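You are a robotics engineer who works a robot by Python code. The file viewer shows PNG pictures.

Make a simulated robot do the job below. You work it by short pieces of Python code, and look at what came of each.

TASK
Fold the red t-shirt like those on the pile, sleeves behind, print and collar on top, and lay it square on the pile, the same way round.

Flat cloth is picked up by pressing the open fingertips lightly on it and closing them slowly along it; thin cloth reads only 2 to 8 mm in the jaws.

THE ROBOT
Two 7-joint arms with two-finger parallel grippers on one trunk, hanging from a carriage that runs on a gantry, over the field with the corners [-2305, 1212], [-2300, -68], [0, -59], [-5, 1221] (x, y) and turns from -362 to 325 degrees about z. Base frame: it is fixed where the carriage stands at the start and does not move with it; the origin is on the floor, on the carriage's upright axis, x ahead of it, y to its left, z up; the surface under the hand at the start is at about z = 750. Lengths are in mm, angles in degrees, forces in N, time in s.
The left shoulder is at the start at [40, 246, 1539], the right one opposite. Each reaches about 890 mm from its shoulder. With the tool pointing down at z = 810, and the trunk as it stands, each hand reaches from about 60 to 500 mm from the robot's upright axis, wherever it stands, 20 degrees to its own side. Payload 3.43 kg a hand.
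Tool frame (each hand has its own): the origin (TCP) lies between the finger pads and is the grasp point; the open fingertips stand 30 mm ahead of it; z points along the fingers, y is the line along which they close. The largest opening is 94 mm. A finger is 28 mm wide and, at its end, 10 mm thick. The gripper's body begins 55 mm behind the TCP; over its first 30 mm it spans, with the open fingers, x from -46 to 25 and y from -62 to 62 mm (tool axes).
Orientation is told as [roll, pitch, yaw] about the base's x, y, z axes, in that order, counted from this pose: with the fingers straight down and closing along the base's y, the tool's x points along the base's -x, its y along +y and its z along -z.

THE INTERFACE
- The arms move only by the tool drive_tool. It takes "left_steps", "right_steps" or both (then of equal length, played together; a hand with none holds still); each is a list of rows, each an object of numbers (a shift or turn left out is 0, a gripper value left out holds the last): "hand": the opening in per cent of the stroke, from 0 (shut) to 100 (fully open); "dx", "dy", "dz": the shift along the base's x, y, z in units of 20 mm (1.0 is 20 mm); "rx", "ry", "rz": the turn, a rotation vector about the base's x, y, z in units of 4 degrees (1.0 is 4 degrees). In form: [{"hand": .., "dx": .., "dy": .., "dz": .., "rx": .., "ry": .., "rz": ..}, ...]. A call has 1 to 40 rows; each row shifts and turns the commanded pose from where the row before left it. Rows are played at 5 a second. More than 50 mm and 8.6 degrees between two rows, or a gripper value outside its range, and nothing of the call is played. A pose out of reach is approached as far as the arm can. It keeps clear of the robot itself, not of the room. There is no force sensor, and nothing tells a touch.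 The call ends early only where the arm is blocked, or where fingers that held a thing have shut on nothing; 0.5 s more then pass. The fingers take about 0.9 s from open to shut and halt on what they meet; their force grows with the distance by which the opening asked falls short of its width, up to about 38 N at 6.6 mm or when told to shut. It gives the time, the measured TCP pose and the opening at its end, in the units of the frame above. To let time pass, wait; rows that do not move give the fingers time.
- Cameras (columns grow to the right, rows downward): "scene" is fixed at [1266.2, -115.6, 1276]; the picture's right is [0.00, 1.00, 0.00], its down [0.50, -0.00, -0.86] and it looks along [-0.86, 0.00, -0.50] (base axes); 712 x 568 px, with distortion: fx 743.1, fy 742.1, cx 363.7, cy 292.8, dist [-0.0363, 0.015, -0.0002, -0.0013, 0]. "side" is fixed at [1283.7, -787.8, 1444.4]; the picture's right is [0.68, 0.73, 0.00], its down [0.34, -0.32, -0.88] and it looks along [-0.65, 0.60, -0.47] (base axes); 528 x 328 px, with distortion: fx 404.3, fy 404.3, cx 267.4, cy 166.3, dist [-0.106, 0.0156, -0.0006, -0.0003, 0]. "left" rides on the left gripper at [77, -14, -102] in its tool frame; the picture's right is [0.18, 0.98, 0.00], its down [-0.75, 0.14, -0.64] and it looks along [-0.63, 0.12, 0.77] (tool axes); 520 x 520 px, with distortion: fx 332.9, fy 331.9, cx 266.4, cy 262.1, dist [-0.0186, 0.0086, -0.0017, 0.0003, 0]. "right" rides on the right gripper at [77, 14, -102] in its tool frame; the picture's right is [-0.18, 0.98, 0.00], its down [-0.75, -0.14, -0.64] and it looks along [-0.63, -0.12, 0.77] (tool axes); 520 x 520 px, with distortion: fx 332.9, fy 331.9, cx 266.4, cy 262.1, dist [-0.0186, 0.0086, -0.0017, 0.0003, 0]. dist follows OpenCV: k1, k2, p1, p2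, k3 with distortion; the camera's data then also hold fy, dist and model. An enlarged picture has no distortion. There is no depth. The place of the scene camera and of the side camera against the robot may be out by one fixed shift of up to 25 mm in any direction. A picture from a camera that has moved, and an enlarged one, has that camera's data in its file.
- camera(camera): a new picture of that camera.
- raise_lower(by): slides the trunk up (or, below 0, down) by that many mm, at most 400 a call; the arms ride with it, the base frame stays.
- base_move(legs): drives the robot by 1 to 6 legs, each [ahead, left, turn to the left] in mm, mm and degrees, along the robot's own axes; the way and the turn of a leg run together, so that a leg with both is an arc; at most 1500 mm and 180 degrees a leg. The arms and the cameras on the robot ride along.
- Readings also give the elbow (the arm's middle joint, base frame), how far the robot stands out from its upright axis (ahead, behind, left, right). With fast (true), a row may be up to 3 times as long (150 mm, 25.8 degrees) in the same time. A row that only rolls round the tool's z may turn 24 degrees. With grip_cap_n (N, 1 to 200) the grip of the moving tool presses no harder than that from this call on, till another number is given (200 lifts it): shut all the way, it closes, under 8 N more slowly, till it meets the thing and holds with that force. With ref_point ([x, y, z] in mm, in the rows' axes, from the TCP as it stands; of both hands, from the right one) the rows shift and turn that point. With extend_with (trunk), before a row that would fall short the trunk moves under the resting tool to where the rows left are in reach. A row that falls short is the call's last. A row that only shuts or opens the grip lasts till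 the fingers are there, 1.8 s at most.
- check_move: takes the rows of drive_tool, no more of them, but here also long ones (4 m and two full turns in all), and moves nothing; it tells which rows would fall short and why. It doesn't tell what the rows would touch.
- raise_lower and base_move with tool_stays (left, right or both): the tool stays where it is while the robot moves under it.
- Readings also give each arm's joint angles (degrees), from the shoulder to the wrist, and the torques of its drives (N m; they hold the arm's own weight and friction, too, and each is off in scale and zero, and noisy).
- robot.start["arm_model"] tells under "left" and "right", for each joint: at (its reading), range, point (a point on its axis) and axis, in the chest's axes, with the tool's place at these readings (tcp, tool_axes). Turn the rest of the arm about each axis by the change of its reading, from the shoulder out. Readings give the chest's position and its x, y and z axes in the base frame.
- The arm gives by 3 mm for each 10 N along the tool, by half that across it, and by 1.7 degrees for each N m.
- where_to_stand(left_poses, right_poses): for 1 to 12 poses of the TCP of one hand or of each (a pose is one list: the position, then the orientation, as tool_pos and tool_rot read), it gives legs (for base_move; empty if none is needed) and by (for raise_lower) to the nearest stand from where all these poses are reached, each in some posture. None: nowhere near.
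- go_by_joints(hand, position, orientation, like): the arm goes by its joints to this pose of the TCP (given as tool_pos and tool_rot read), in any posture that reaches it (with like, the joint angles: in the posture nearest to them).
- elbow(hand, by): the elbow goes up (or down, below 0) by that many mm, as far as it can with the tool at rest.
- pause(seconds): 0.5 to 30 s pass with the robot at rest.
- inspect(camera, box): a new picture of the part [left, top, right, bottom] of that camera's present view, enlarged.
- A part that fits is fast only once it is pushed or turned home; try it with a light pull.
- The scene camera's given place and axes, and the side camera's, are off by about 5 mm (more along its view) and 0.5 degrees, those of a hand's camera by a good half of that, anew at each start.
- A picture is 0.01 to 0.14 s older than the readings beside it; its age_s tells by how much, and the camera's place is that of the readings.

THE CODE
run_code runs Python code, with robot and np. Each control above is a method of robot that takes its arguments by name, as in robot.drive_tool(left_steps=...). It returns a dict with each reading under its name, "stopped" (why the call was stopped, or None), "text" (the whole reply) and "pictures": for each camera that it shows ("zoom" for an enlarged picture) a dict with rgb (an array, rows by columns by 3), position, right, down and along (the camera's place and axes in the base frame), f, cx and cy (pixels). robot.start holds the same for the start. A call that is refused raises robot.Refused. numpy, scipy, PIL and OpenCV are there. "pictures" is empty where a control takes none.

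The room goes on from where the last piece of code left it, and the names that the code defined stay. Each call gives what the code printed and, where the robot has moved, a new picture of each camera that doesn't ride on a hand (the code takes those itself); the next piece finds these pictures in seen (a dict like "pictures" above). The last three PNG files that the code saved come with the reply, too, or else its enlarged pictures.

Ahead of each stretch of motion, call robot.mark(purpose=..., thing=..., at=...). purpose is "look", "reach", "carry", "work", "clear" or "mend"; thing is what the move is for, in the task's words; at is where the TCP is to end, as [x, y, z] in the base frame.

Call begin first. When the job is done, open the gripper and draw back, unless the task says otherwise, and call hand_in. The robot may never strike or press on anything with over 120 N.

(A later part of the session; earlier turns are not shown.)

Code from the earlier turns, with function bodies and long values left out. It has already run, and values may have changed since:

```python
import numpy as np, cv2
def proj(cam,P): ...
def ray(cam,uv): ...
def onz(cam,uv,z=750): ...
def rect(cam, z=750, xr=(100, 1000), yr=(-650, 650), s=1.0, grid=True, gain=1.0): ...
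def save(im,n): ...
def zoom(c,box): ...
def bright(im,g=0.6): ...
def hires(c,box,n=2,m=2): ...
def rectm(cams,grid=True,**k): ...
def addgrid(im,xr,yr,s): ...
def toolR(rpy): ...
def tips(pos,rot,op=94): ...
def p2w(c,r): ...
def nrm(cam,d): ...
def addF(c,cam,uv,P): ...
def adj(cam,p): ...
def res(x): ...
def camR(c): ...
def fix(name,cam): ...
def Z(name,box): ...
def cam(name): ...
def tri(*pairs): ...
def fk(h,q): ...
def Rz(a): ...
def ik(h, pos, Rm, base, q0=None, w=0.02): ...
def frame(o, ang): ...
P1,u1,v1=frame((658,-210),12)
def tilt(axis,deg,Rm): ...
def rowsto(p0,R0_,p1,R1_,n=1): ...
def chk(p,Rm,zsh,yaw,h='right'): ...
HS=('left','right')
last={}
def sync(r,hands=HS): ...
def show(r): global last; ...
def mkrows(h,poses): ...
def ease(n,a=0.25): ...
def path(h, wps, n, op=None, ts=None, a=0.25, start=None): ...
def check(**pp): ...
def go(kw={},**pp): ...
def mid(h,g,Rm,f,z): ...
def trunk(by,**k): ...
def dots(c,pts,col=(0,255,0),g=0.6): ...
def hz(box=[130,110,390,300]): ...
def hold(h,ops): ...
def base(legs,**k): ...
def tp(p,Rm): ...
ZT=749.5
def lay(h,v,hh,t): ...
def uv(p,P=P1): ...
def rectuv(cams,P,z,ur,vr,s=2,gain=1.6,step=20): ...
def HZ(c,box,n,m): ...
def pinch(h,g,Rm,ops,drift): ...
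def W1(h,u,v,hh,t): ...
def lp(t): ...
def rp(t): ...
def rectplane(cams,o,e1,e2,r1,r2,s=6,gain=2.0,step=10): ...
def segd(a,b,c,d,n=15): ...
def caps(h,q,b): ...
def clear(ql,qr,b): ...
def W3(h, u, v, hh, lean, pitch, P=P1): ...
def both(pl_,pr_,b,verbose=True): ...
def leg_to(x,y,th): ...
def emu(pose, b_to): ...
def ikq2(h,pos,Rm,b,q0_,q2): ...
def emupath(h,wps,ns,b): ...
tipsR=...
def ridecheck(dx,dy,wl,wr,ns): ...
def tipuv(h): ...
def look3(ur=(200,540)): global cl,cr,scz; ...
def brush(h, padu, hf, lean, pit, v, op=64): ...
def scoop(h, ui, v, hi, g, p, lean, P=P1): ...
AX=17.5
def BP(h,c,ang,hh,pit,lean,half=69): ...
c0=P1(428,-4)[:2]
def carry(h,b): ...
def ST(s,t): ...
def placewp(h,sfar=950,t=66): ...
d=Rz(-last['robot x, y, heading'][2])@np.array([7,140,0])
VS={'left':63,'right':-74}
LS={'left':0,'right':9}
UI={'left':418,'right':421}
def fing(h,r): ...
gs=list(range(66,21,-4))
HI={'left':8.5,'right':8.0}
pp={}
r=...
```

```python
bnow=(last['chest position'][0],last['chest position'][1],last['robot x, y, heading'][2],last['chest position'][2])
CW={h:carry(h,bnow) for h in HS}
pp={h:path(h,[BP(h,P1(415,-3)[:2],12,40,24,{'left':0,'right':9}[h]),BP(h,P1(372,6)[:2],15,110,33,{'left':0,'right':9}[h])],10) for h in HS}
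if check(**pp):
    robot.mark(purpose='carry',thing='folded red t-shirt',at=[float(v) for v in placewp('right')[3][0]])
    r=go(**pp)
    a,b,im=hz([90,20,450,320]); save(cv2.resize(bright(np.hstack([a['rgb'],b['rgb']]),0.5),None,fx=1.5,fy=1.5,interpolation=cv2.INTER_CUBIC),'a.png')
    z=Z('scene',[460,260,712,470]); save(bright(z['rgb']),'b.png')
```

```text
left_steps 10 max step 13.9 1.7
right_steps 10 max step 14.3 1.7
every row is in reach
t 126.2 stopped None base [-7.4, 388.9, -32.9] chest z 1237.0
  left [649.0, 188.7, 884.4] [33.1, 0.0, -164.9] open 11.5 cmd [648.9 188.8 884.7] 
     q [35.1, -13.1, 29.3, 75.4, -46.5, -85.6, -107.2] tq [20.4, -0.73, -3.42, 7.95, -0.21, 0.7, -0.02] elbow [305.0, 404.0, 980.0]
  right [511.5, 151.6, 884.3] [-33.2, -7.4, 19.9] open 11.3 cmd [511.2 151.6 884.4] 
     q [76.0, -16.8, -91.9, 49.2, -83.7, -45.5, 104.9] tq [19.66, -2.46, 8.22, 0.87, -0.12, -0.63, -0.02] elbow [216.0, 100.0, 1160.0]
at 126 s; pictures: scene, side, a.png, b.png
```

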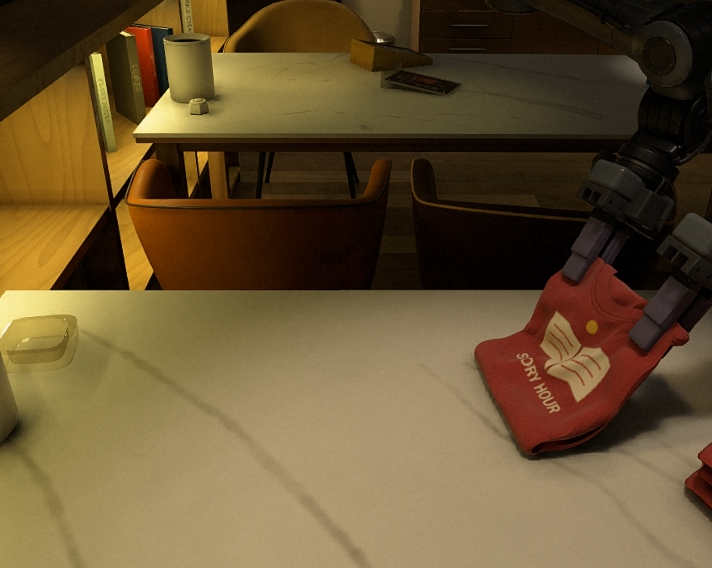

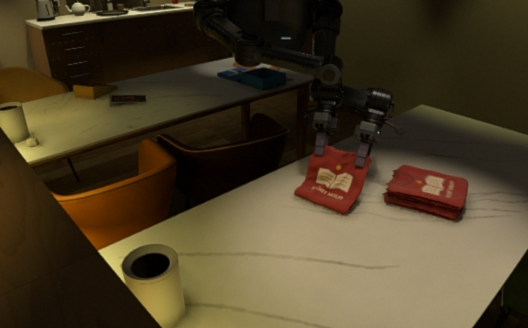

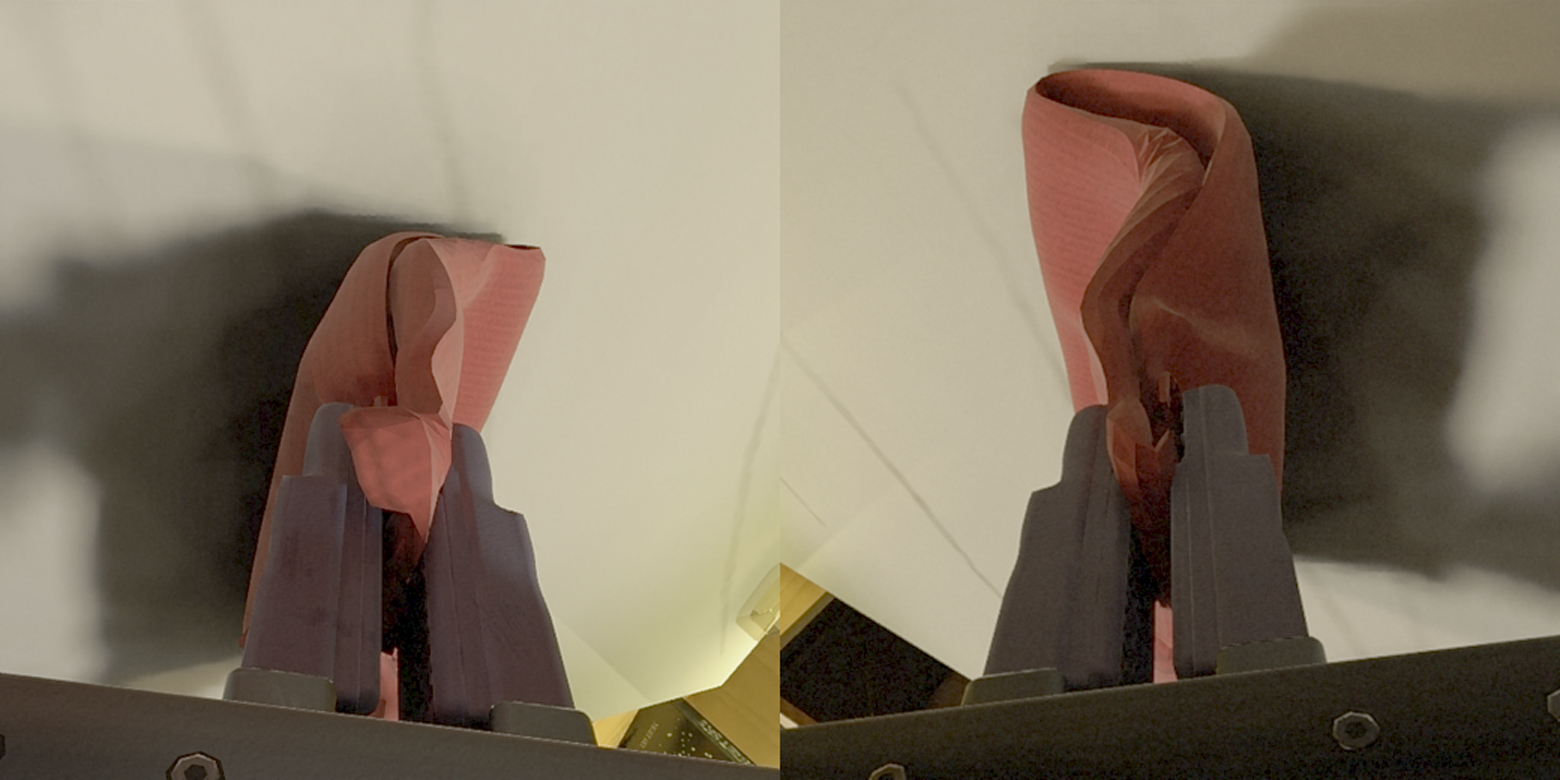

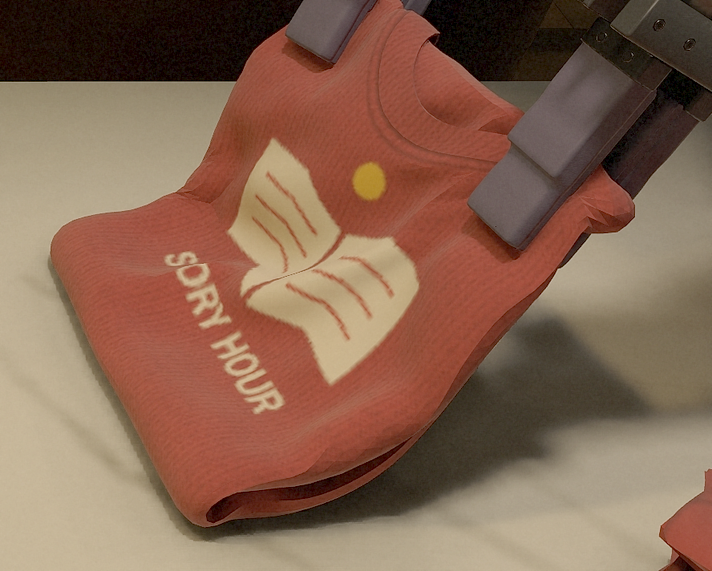

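```python
dirv=lambda a:np.array([np.cos(np.radians(a)),np.sin(np.radians(a))]); bo=np.array(bnow[:2])
def carry2(h,hh,rad):
    ln={'left':(-2,-4,-7),'right':(9,8,7)}[h]
    return [BP(h,c0+[50,-95],24,190,43,ln[0],69.5),BP(h,c0+[100,-140],47,260,56,ln[1],69.5),BP(h,bo+rad*dirv(-27),69.5,hh,66,ln[2],69.5)]
done=False
for hh,rad in ((310,820),(300,800),(280,800),(262,800)):
    pp={h:path(h,carry2(h,hh,rad),22,ts=[0.28,0.62,1]) for h in HS}
    print(hh,rad)
    if check(**pp): done=True; break
if done:
    r=go(**pp)
    cl,cr=cam('left'),cam('right'); save(bright(np.hstack([cl['rgb'],cr['rgb']])),'a.png')
    z=Z('side',[260,90,440,202]); save(cv2.resize(bright(z['rgb']),None,fx=2,fy=2,interpolation=cv2.INTER_CUBIC),'c.png')
```

```text
310 820
left_steps 22 max step 16.0 4.1
right_steps 22 max step 18.9 4.2
every row is in reach
t 131.1 stopped None base [-7.4, 388.9, -32.9] chest z 1237.4
  left [723.5, 94.1, 1072.3] [66.1, -2.7, -116.8] open 10.9 cmd [ 723.1   94.3 1071.6] 
     q [42.1, 0.5, -22.1, 78.5, 23.1, -55.5, -83.5] tq [22.15, -1.61, 2.96, 8.68, 0.26, 1.01, 0.06] elbow [363.0, 429.0, 1005.0]
  right [671.6, -41.8, 1071.0] [-66.2, -2.8, 75.9] open 10.9 cmd [ 671.8  -42.8 1071.6] 
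     q [99.0, 6.6, -121.1, 58.4, -14.9, -17.8, 39.2] tq [25.1, 2.81, 9.51, -4.41, 1.52, -0.8, 0.02] elbow [166.0, -35.0, 1274.0]
at 131 s; pictures: scene, side, a.png, c.png
```

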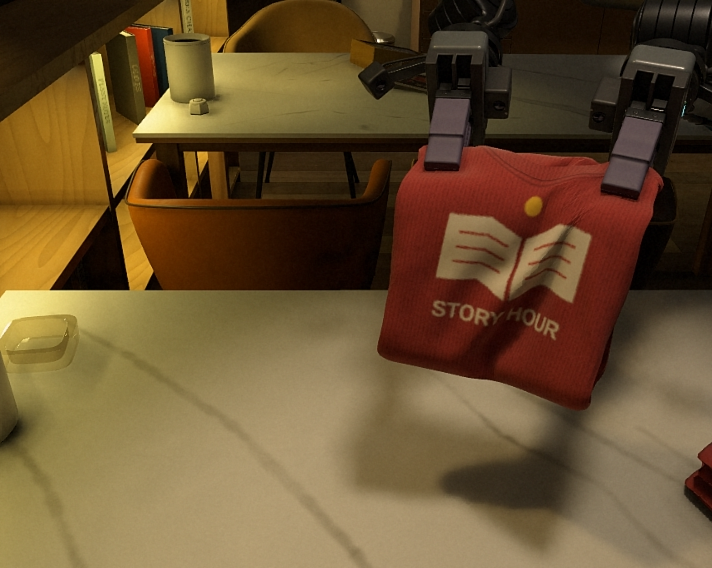

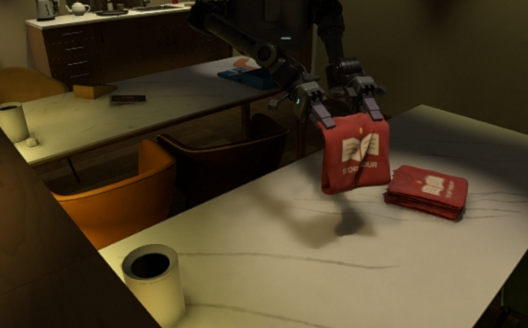

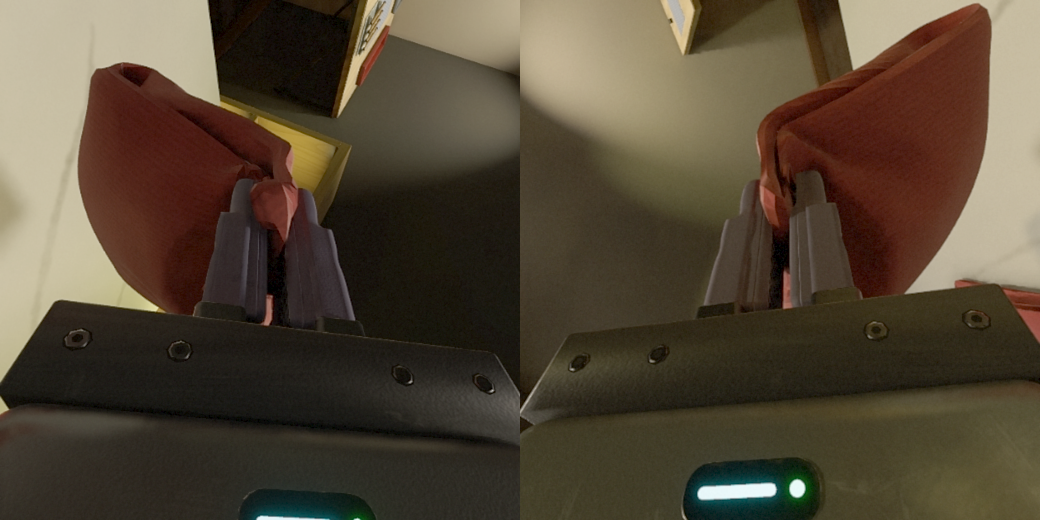

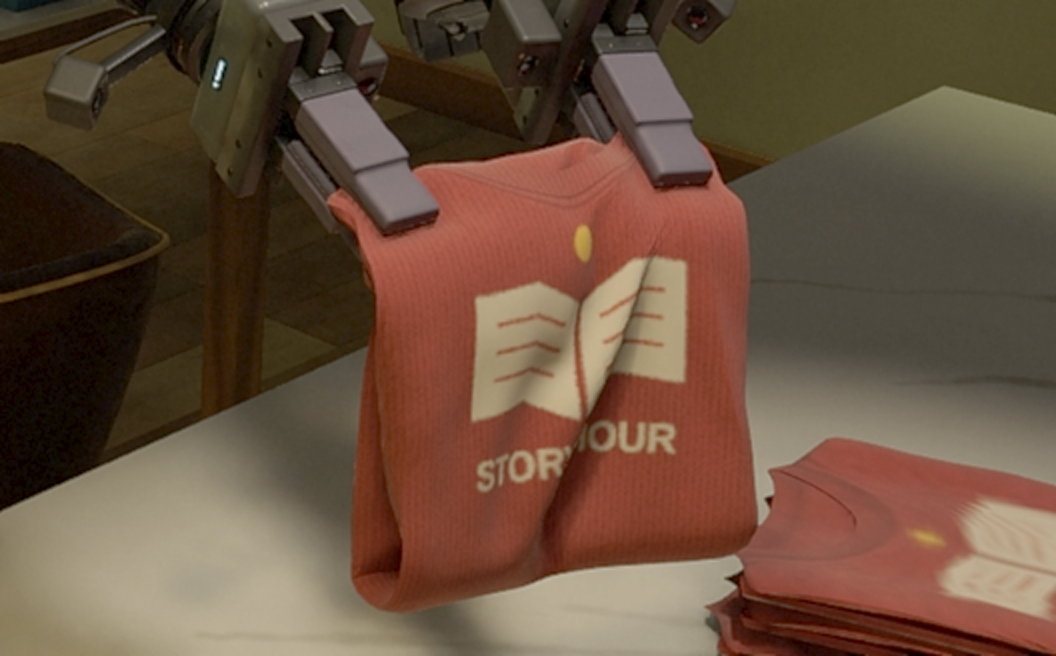

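```python
sc=cam('scene')
Pc,uc,vc=frame(bo+820*dirv(-27),69.5)
for nm,a_,b_ in (('right corner',(390/2,608/2),(383,358)),('left corner',(750/2,545/2),(588,408))):
    P_,e=tri((z,a_),(sc,b_)); print(nm,uv(P_,Pc),round(P_[2]-ZT,1),e)
P_,e=tri((cr,(980-520,8)),(sc,(383,358))); print('right corner by hand cam',uv(P_,Pc),P_[2]-ZT,e)
P_,e=tri((cl,(100,68)),(sc,(590,406))); print('left corner by hand cam',uv(P_,Pc),P_[2]-ZT,e)
PP,_,_=frame((0,0),AX)   # uv(.,PP) -> (t,s)
Hp=[Z('side',[380,160,430,195]),Z('side',[425,160,475,195]),Z('side',[380,190,430,225]),Z('side',[425,190,475,225])]
save(np.hstack([rectuv(Hp,PP,808,(-90,200),(720,1020),s=2.6,gain=2),rectuv(Hp,PP,752,(-90,200),(720,1020),s=2.6,gain=2)]),'a.png')
```

```text
right corner [[-55.  -97.1]] 159.5 [1.2, 1.2]
left corner [[-74.7  76.7]] 165.8 [0.8, 0.8]
right corner by hand cam [[-51.4 -99.9]] 155.0 [1.3, 1.3]
left corner by hand cam [[-58.4  75.7]] 157.89999999999998 [2.7, 2.7]
at 131 s; pictures: a.png
```

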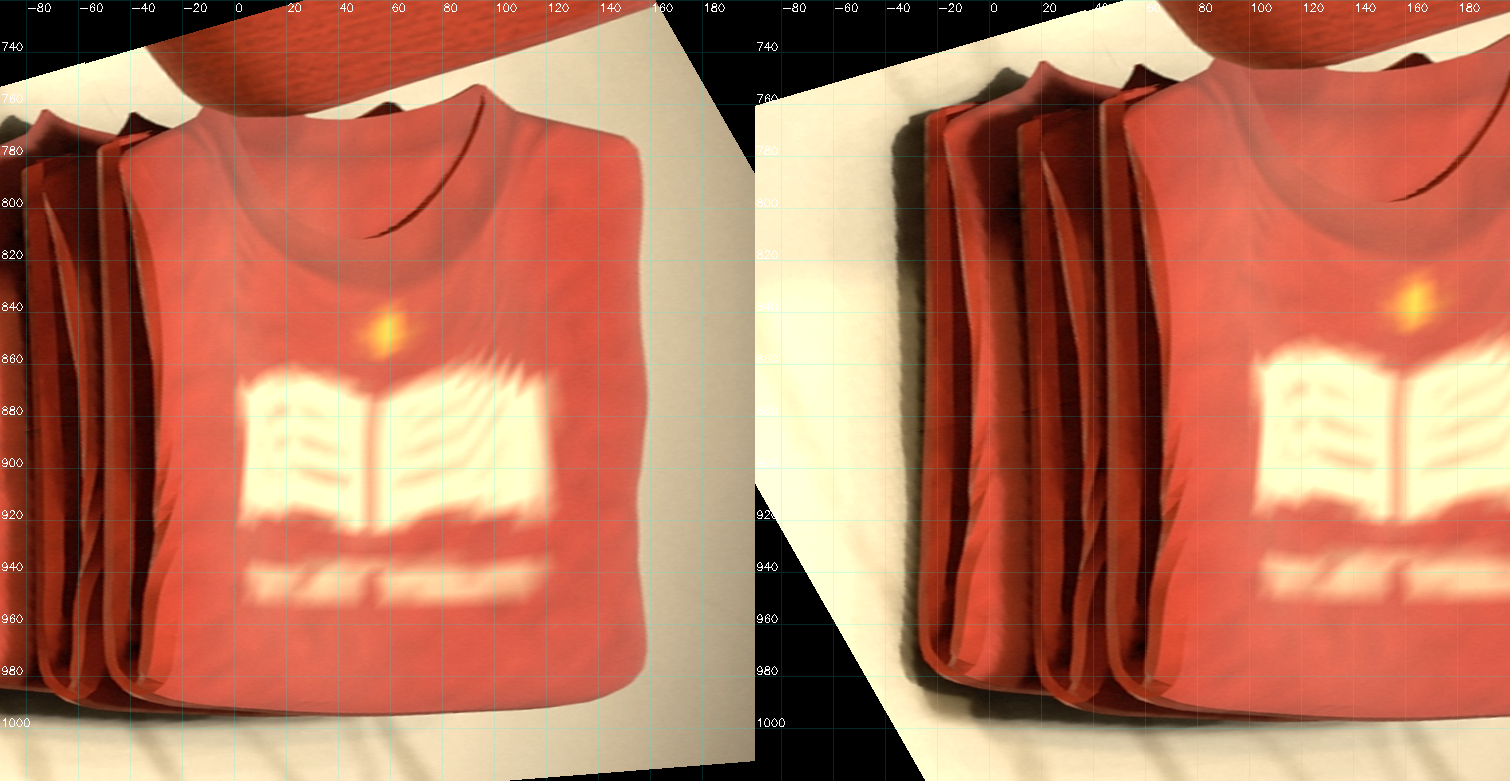

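```python
LP={'left':1,'right':8}
def PW(h,s,hh,pit,t=65,half=70.5,ang=AX): return BP(h,ST(s,t),ang+90,hh,pit,LP[h],half)
def placewp(h): return [PW(h,932,250,64),PW(h,932,218,62),PW(h,880,145,44),PW(h,822,76,24),PW(h,805,85,12)]
for b in [(-6,280,5,1237),(-6,280,5,1180),(-6,265,5,1180),(-6,280,5,1150)]:
    print(b); check(**{h:emupath(h,placewp(h),[8,4,8,8,4],b) for h in HS})
```

```text
(-6, 280, 5, 1237)
left_steps 32 max step 20.4 3.7
right_steps 32 max step 20.2 3.7
right hand would fall short: row 28 (row 28: the arm is stretched; short by 5.0 mm and 1.0 degrees; the last pose is in reach with the trunk moved by -150.0 mm; with extend_with the robot looks for a place from which the rows are in reach)
(-6, 280, 5, 1180)
left_steps 32 max step 18.3 3.7
right_steps 32 max step 18.1 3.7
right hand would fall short: row 30, 31 (row 30: joint 3 at its end (1 is at the shoulder); short by 4.0 mm and 4.0 degrees; the last pose is in reach with the trunk moved by -100.0 mm; with extend_with the robot looks for a place from which the rows are in reach)
(-6, 265, 5, 1180)
left_steps 32 max step 16.5 3.7
right_steps 32 max step 16.3 3.7
right hand would fall short: row 31 (row 31: the arm is stretched; short by 3.0 mm and 4.0 degrees; the last pose is in reach with the trunk moved by -100.0 mm; with extend_with the robot looks for a place from which the rows are in reach)
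(-6, 280, 5, 1150)
left_steps 32 max step 18.8 3.7
right_steps 32 max step 18.6 3.7
every row is in reach
at 131 s; pictures: scene, side
```

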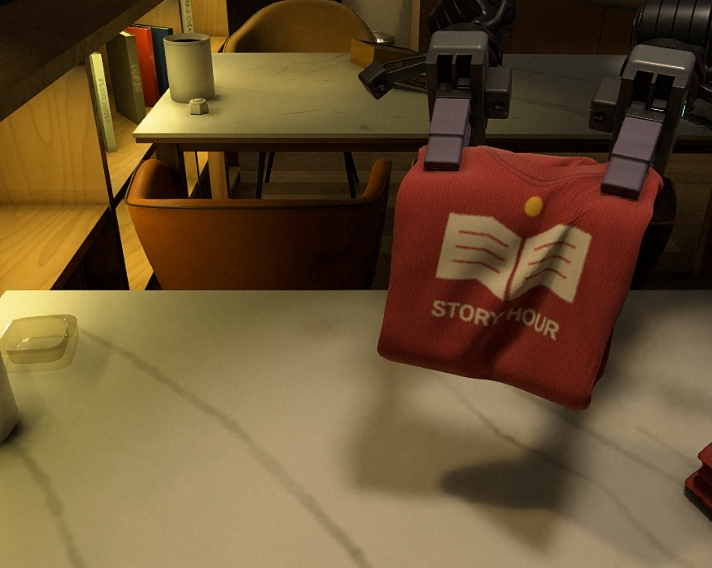

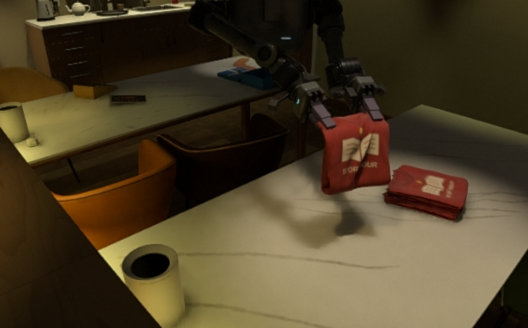

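```python
last['robot x, y, heading'][:2]=last['chest position'][:2]
r=base([leg_to(-7,278,5)]); print(r.get('cut short'),r['chest position'])
pp={h:path(h,[PW(h,930,312,64)],10) for h in HS}
if check(**pp):
    r=go(**pp)
    cl,cr=cam('left'),cam('right'); save(bright(np.hstack([cl['rgb'],cr['rgb']])),'a.png')
    z=Z('side',[350,70,528,230]); save(cv2.resize(bright(z['rgb'],0.5),None,fx=2,fy=2,interpolation=cv2.INTER_CUBIC),'c.png')
```

```text
t 133.8 stopped None base [-7.3, 278.7, 4.3] chest z 1237.4
  left [750.8, 492.9, 1071.6] [66.1, -2.6, -79.1] open 10.8 cmd [ 750.8  492.9 1071.6] 
     q [42.0, 0.6, -22.2, 78.5, 23.2, -55.5, -83.5] tq [22.8, -2.29, 3.35, 8.97, 0.14, 1.04, 0.05] elbow [261.0, 538.0, 1005.0]
  right [793.2, 353.5, 1071.3] [-66.3, -2.8, 113.5] open 10.8 cmd [ 793.2  353.5 1071.3] 
     q [99.0, 6.7, -121.1, 58.4, -14.9, -18.0, 39.3] tq [24.66, 2.39, 9.33, -4.87, 1.53, -0.67, -0.03] elbow [389.0, 50.0, 1274.0]
None [-8.2, 278.8, 1237.4]
left_steps 10 max step 14.2 1.0
right_steps 10 max step 14.1 0.3
every row is in reach
t 137.1 stopped None base [-7.2, 278.6, 4.3] chest z 1237.4
  left [819.8, 400.4, 1075.0] [63.8, 0.3, -71.6] open 10.8 cmd [ 820.7  400.3 1074.6] 
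     q [64.7, -13.9, -33.0, 35.7, 32.2, -47.6, -72.8] tq [25.7, -3.08, 2.26, 8.9, 0.61, 0.93, 0.01] elbow [324.0, 453.0, 1122.0]
  right [864.1, 262.7, 1074.8] [-64.4, -3.4, 114.7] open 10.8 cmd [ 864.4  262.4 1074.5] 
     q [94.3, 7.7, -121.2, 37.8, -11.1, 2.2, 32.2] tq [26.73, 2.32, 7.46, -5.04, 1.61, -0.58, -0.05] elbow [391.0, 44.0, 1247.0]
at 137 s; pictures: scene, side, a.png, c.png
```

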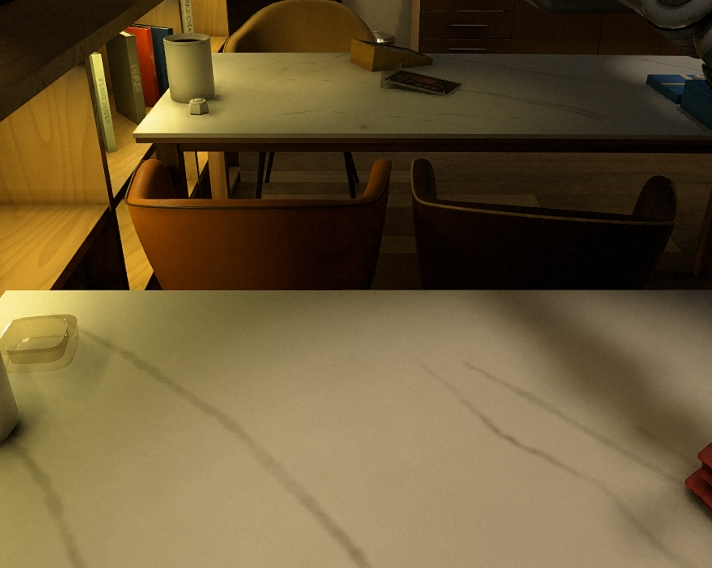

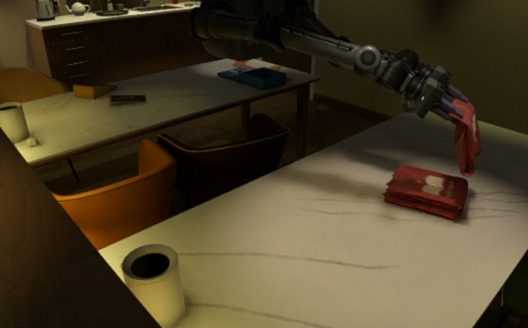

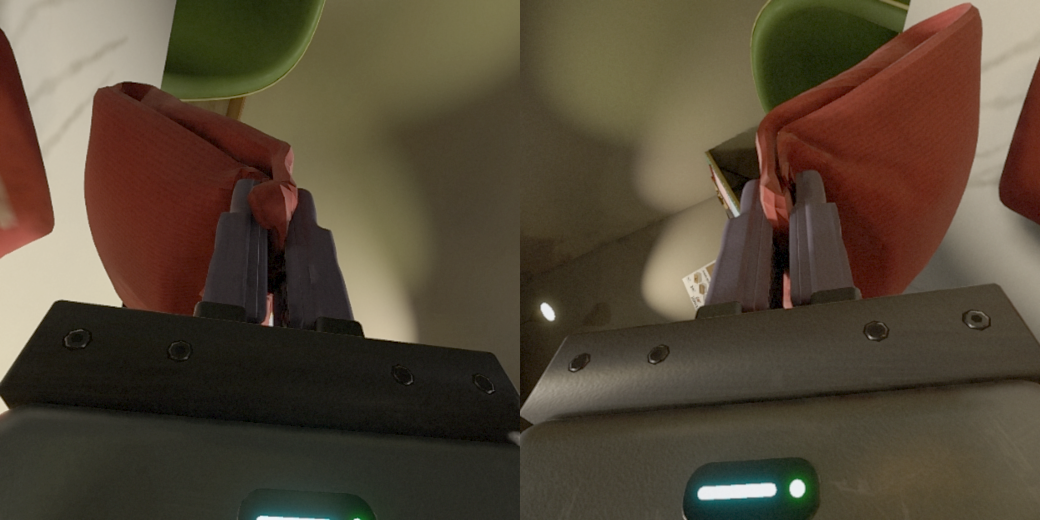

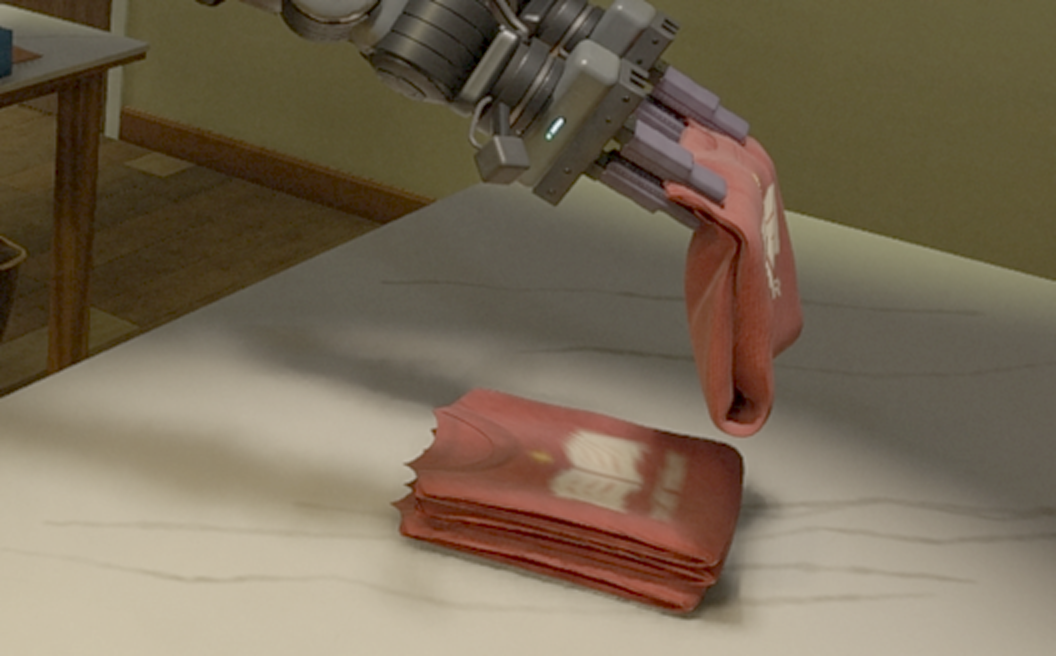

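```python
def ts_(P_): return uv(P_,PP)[0],round(P_[2]-ZT,1)
for nm,a_,b_ in (('bundle right corner',(z,(742/2,433/2)),(cr,(972-520,4))),('bundle left corner',(z,(800/2,335/2)),(cl,(104,86)))):
    P_,e=tri(a_,b_); print(nm,ts_(P_),e)
P_,e=tri((z,(742/2,452/2)),(cr,(1001-520,196))); print('pile far-left corner',ts_(P_),e)
P_,e=tri((z,(716/2,562/2)),(cl,(53,230))); print('pile far-right corner',ts_(P_),e)
save(np.hstack([rectuv([cl],PP,803,(-80,210),(880,1040),s=2.5,gain=2),rectuv([cr],PP,803,(-80,210),(880,1040),s=2.5,gain=2)]),'a.png')
```

```text
bundle right corner (array([-38.1, 980.8]), np.float64(162.9)) [2.3, 2.3]
bundle left corner (array([144.9, 995.9]), np.float64(160.4)) [11.7, 11.7]
pile far-left corner (array([156.7, 987.6]), np.float64(53.9)) [0.0, 0.0]
pile far-right corner (array([-25.6, 988.8]), np.float64(53.4)) [0.6, 0.6]
at 137 s; pictures: a.png
```

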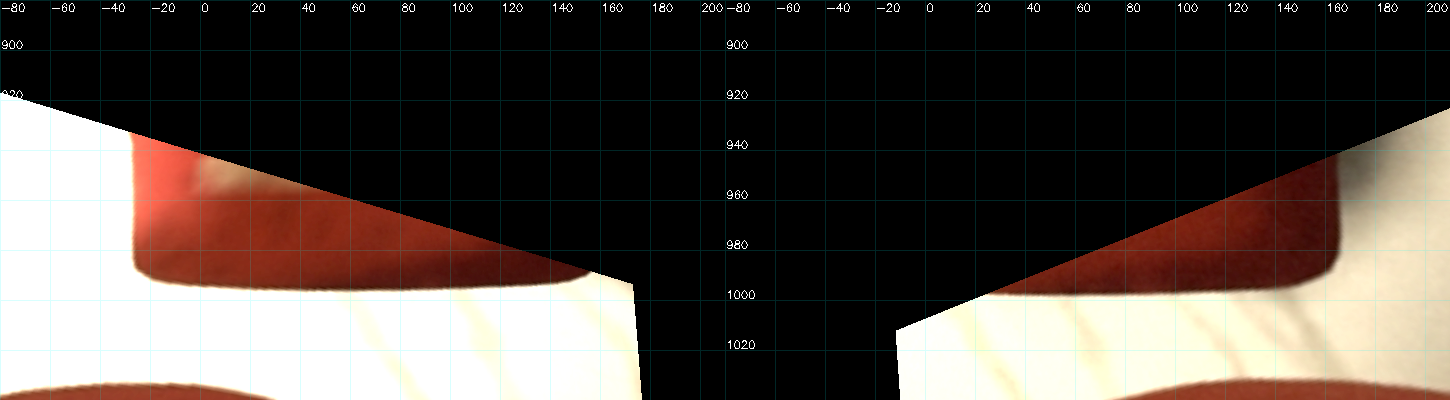

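```python
r=trunk(-80)
pp={h:path(h,[PW(h,942,220,63,t=77),PW(h,922,196,56,t=76),PW(h,880,152,44,t=72),PW(h,850,116,34,t=69)],16,ts=[0.18,0.4,0.75,1]) for h in HS}
def look4(zr=812):
    global cl,cr,Hp,zz
    cl,cr=cam('left'),cam('right'); save(cv2.resize(bright(np.hstack([cl['rgb'][:360],cr['rgb'][:360]]),0.55),None,fx=1.5,fy=1.5,interpolation=cv2.INTER_CUBIC),'a.png')
    zz=Z('side',[372,140,492,228]); save(cv2.resize(bright(zz['rgb'],0.5),None,fx=2,fy=2,interpolation=cv2.INTER_CUBIC),'c.png')
if check(**pp):
    r=go(**pp); look4()
    save(np.hstack([rectuv([c],PP,820,(-80,210),(780,1040),s=2.5,gain=1.8) for c in (cl,cr)]),'b.png')
```

```text
t 138.9 stopped None base [-7.2, 278.6, 4.3] chest z 1156.6
  left [820.9, 400.1, 995.8] [63.8, 0.3, -71.5] open 10.8 cmd [820.9 400.1 995.8] 
     q [64.9, -14.2, -32.5, 35.2, 32.5, -47.2, -73.3] tq [25.5, -4.29, 2.08, 8.41, 0.59, 1.05, 0.09] elbow [324.0, 452.0, 1043.0]
  right [865.0, 262.3, 996.0] [-64.5, -3.3, 114.6] open 10.8 cmd [865.  262.3 996. ] 
     q [95.1, 7.4, -123.7, 38.0, -10.2, 2.5, 34.6] tq [25.79, 1.22, 6.98, -5.41, 1.71, -0.5, -0.05] elbow [391.0, 45.0, 1169.0]
left_steps 16 max step 12.5 3.0
right_steps 16 max step 12.5 3.0
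every row is in reach
t 143.4 stopped None base [-7.2, 278.6, 4.3] chest z 1156.6
  left [751.9, 383.1, 889.6] [34.5, 0.9, -72.1] open 10.2 cmd [752.9 383.1 890.4] 
     q [59.1, -15.6, -24.9, 39.3, 29.5, -70.6, -78.1] tq [24.65, -4.46, 0.76, 8.99, 0.33, 0.49, 0.01] elbow [311.0, 447.0, 1015.0]
  right [796.1, 245.8, 888.6] [-33.9, -6.8, 111.9] open 10.3 cmd [796.5 245.2 890.1] 
     q [92.6, 1.4, -126.4, 30.0, -34.4, 23.2, 35.8] tq [25.41, 1.51, 5.69, -5.12, 0.92, -0.35, 0.14] elbow [388.0, 80.0, 1153.0]
at 143 s; pictures: scene, side, a.png, c.png, b.png
```

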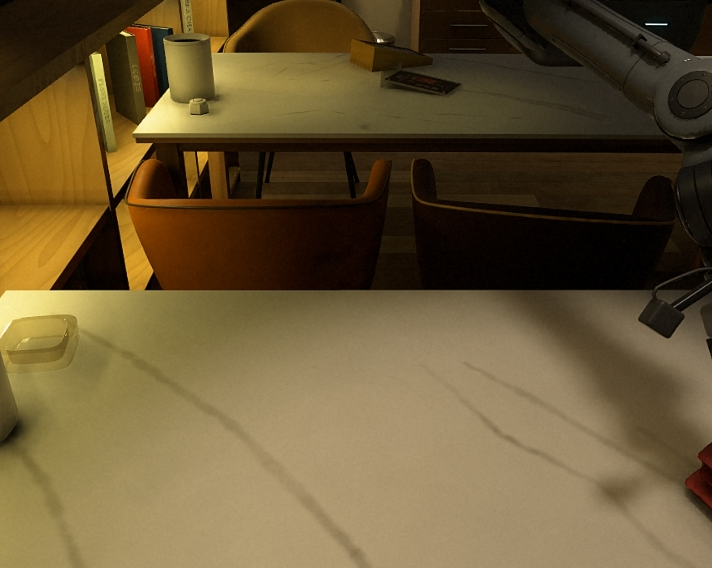

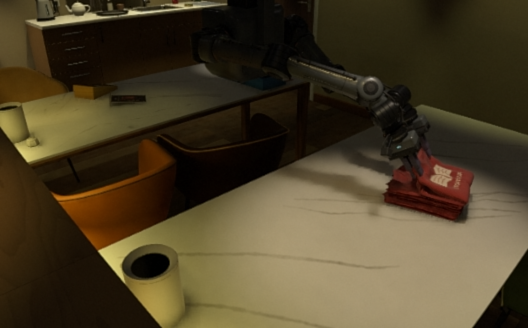

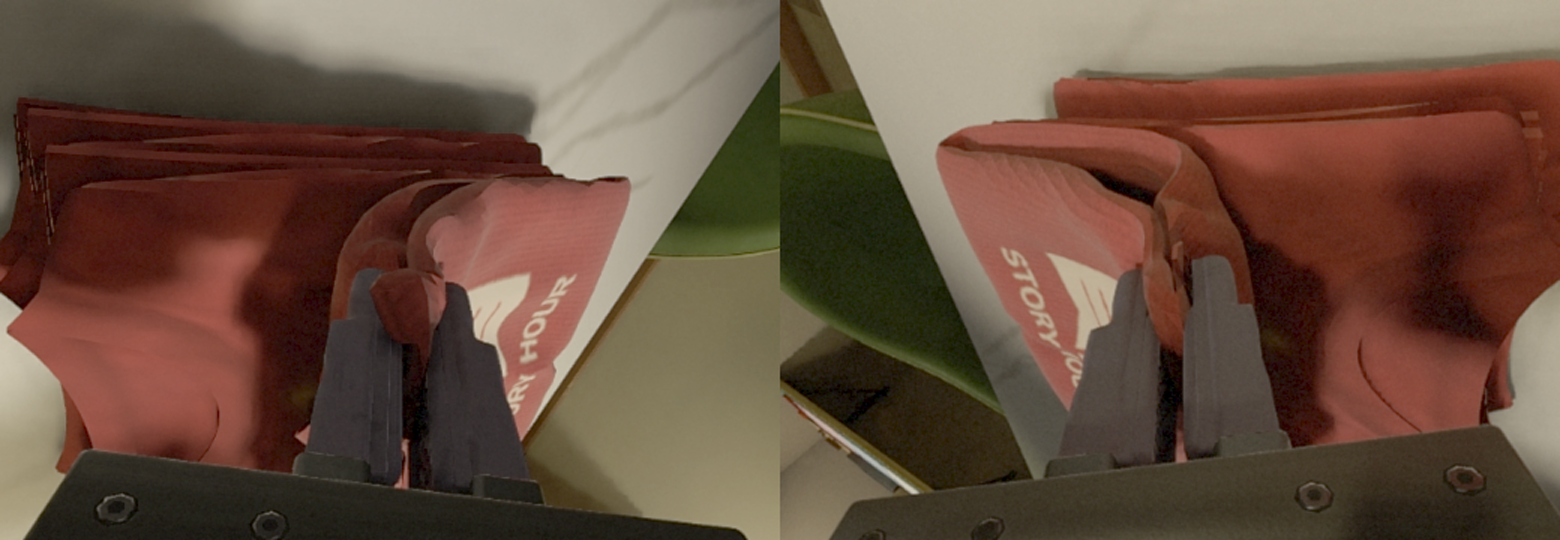

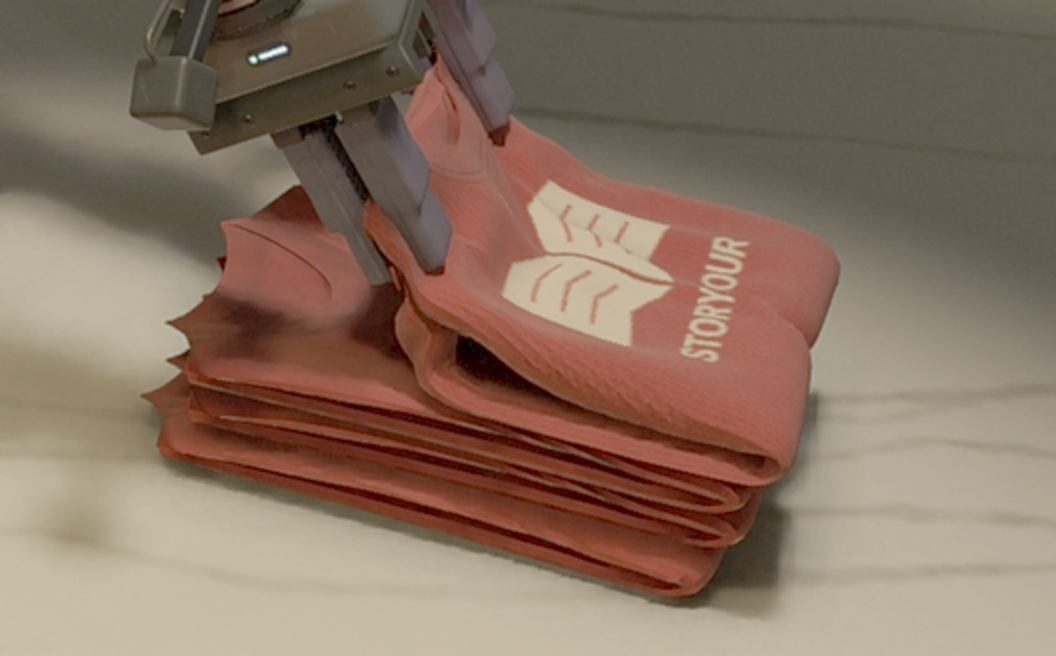

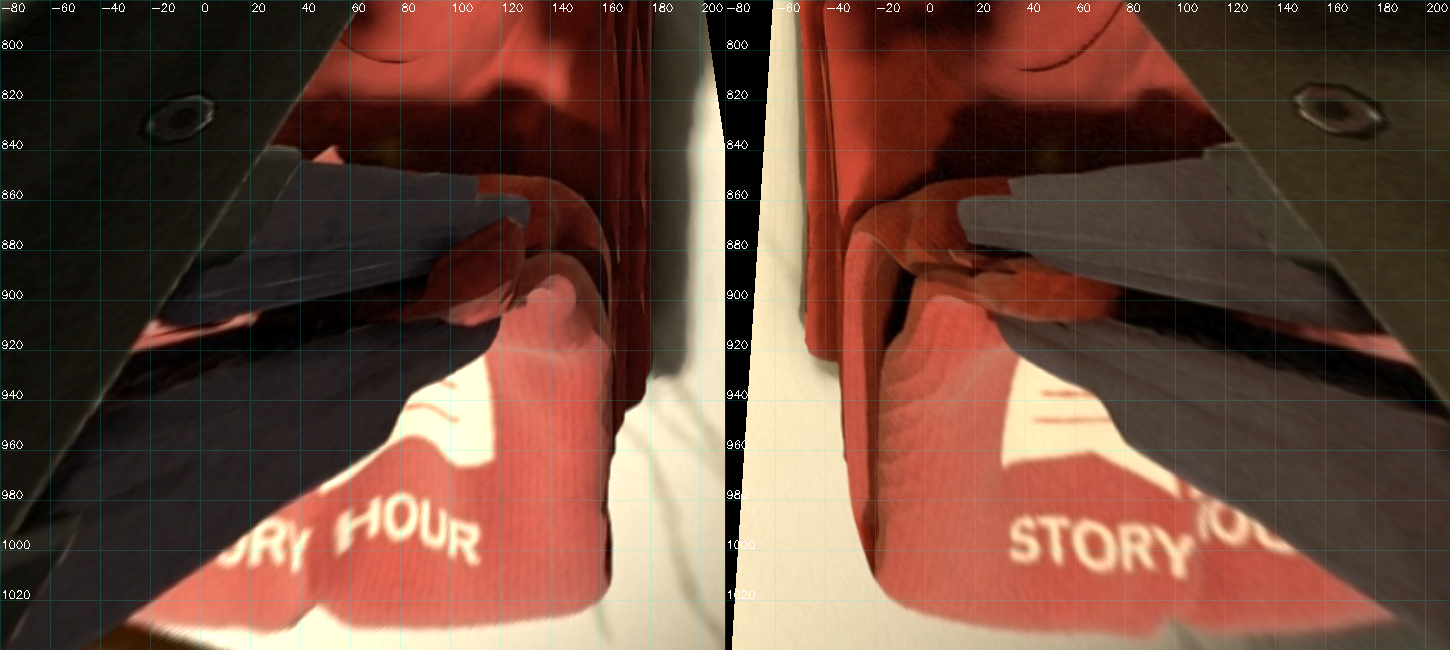

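```python
pp={h:path(h,[PW(h,830,92,27,t=68),PW(h,818,76,23,t=67.5)],8) for h in HS}
if check(**pp):
    r=go(**pp); look4()
    save(np.hstack([rectuv([c],PP,822,(-80,210),(740,1040),s=2.5,gain=1.8) for c in (cl,cr)]),'b.png')
```

```text
left_steps 8 max step 7.5 1.7
right_steps 8 max step 7.5 1.7
every row is in reach
t 145.5 stopped None base [-7.2, 278.6, 4.3] chest z 1157.1
  left [728.3, 373.4, 853.6] [23.5, 0.9, -72.3] open 10.3 cmd [727.6 373.6 853.1] 
     q [60.0, -17.4, -20.1, 34.0, 26.3, -75.7, -77.3] tq [22.67, -4.93, 1.01, 7.09, 0.07, -0.16, 0.01] elbow [312.0, 439.0, 1022.0]
  right [772.3, 235.9, 853.0] [-23.0, -7.6, 110.6] open 10.3 cmd [771.2 235.6 852.8] 
     q [87.9, -5.9, -140.4, 16.8, -35.0, 41.5, 41.9] tq [23.66, 1.15, 3.24, -6.62, 0.46, -0.07, 0.13] elbow [380.0, 117.0, 1121.0]
at 146 s; pictures: scene, side, a.png, c.png, b.png
```

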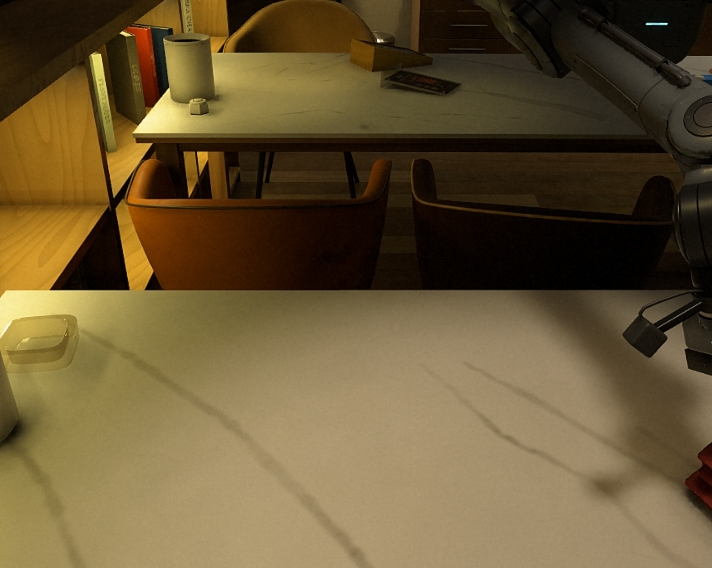

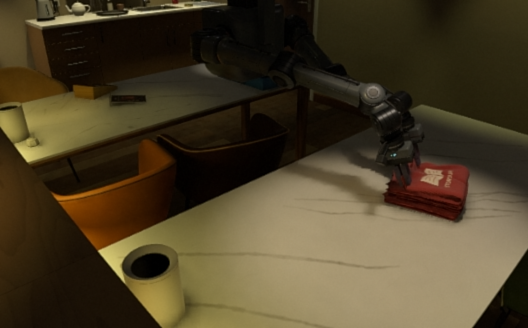

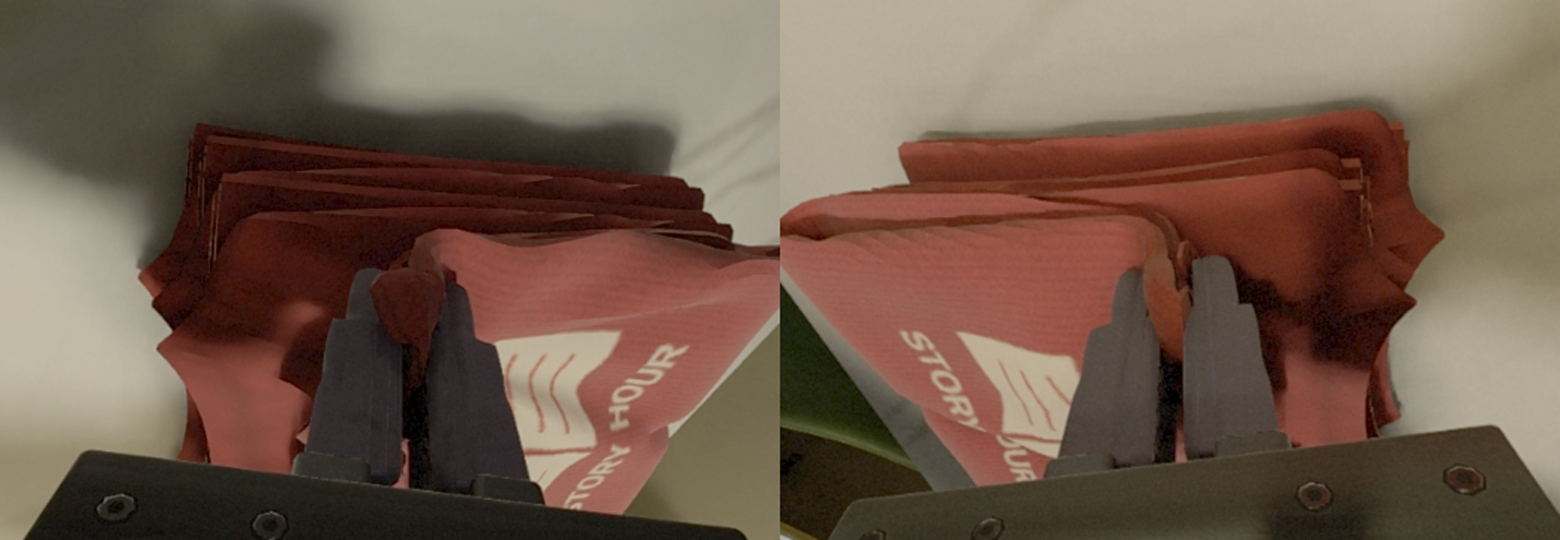

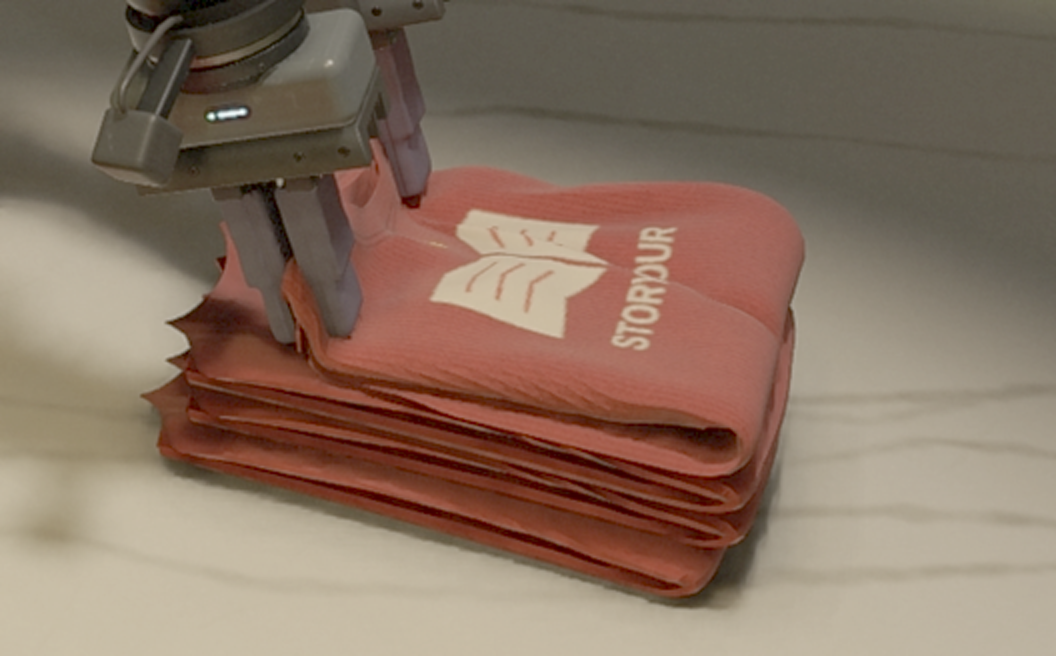

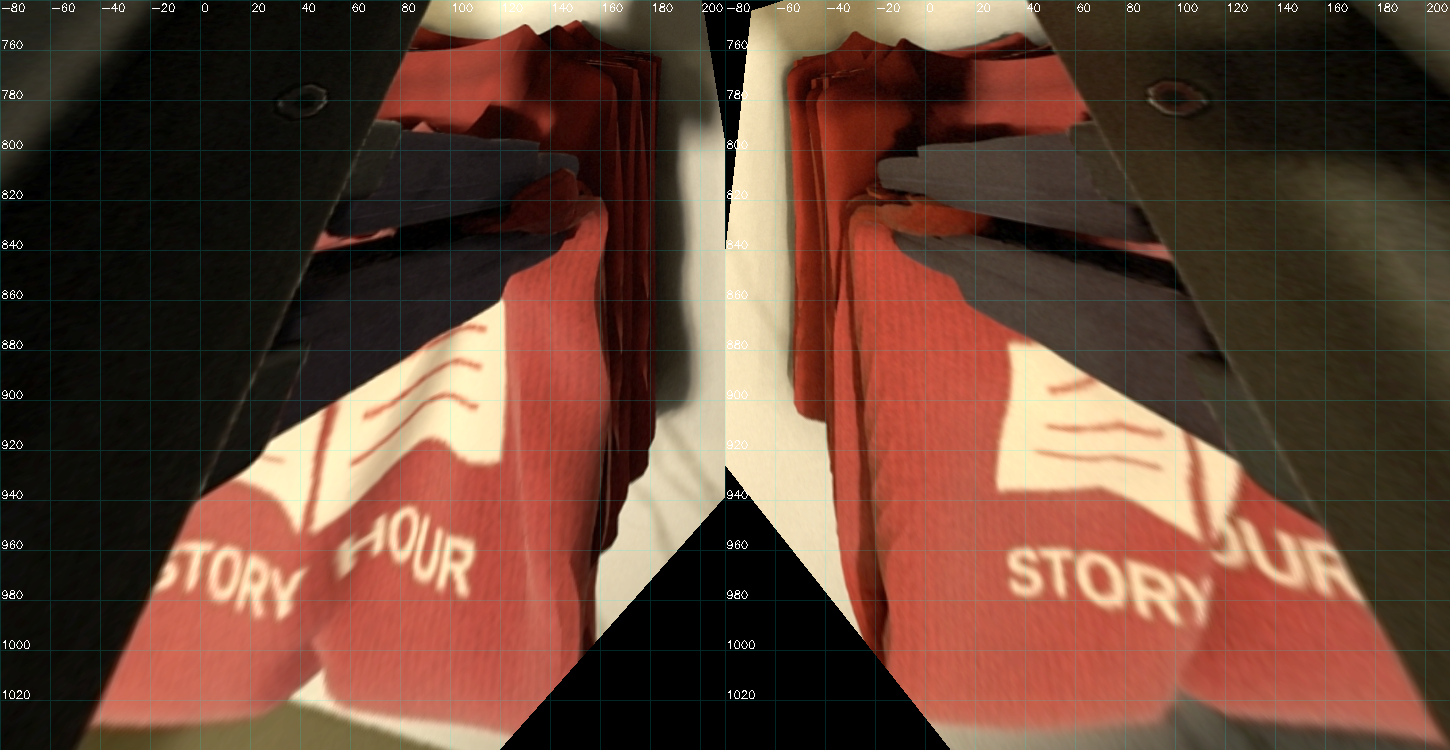

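```python
PQ,_,_=frame(ST(823,67.5),AX+90)   # u: toward the robot from the far pads
VQ={'left':70.5,'right':-70.5}
pp={}
for h in HS:
    pp[h]=[scoop(h,0,VQ[h],hi,g,p,LP[h],PQ)+(o,) for hi,g,p,o in ((80,12,22.5,24),(83,20,22,36),(86,32,21,48),(89,44,20,60),(91,56,19,72),(92,68,18,72),(93,72,18,72))]
if check(**pp):
    r=go(**pp); look4()
    z=Z('scene',[660,400,712,530]); save(bright(z['rgb'],0.5),'b.png')
```

```text
left_steps 7 max step 5.4 1.0
right_steps 7 max step 5.4 1.0
every row is in reach
t 147.3 stopped None base [-7.2, 278.6, 4.3] chest z 1157.0
  left [701.4, 365.5, 859.1] [18.2, 1.0, -72.4] open 72.1 cmd [702.1 365.5 860.1] 
     q [57.3, -16.7, -22.1, 40.9, 29.3, -85.2, -79.7] tq [25.01, -5.42, 1.29, 8.62, 0.04, 0.35, 0.02] elbow [306.0, 441.0, 1008.0]
  right [746.0, 227.0, 860.6] [-17.8, -7.9, 109.8] open 71.6 cmd [745.7 227.6 861.4] 
     q [92.5, -2.0, -133.3, 26.5, -45.0, 38.0, 36.3] tq [25.08, 1.05, 4.21, -5.94, 0.62, 0.0, 0.09] elbow [386.0, 97.0, 1150.0]
at 147 s; pictures: scene, side, a.png, c.png, b.png
```

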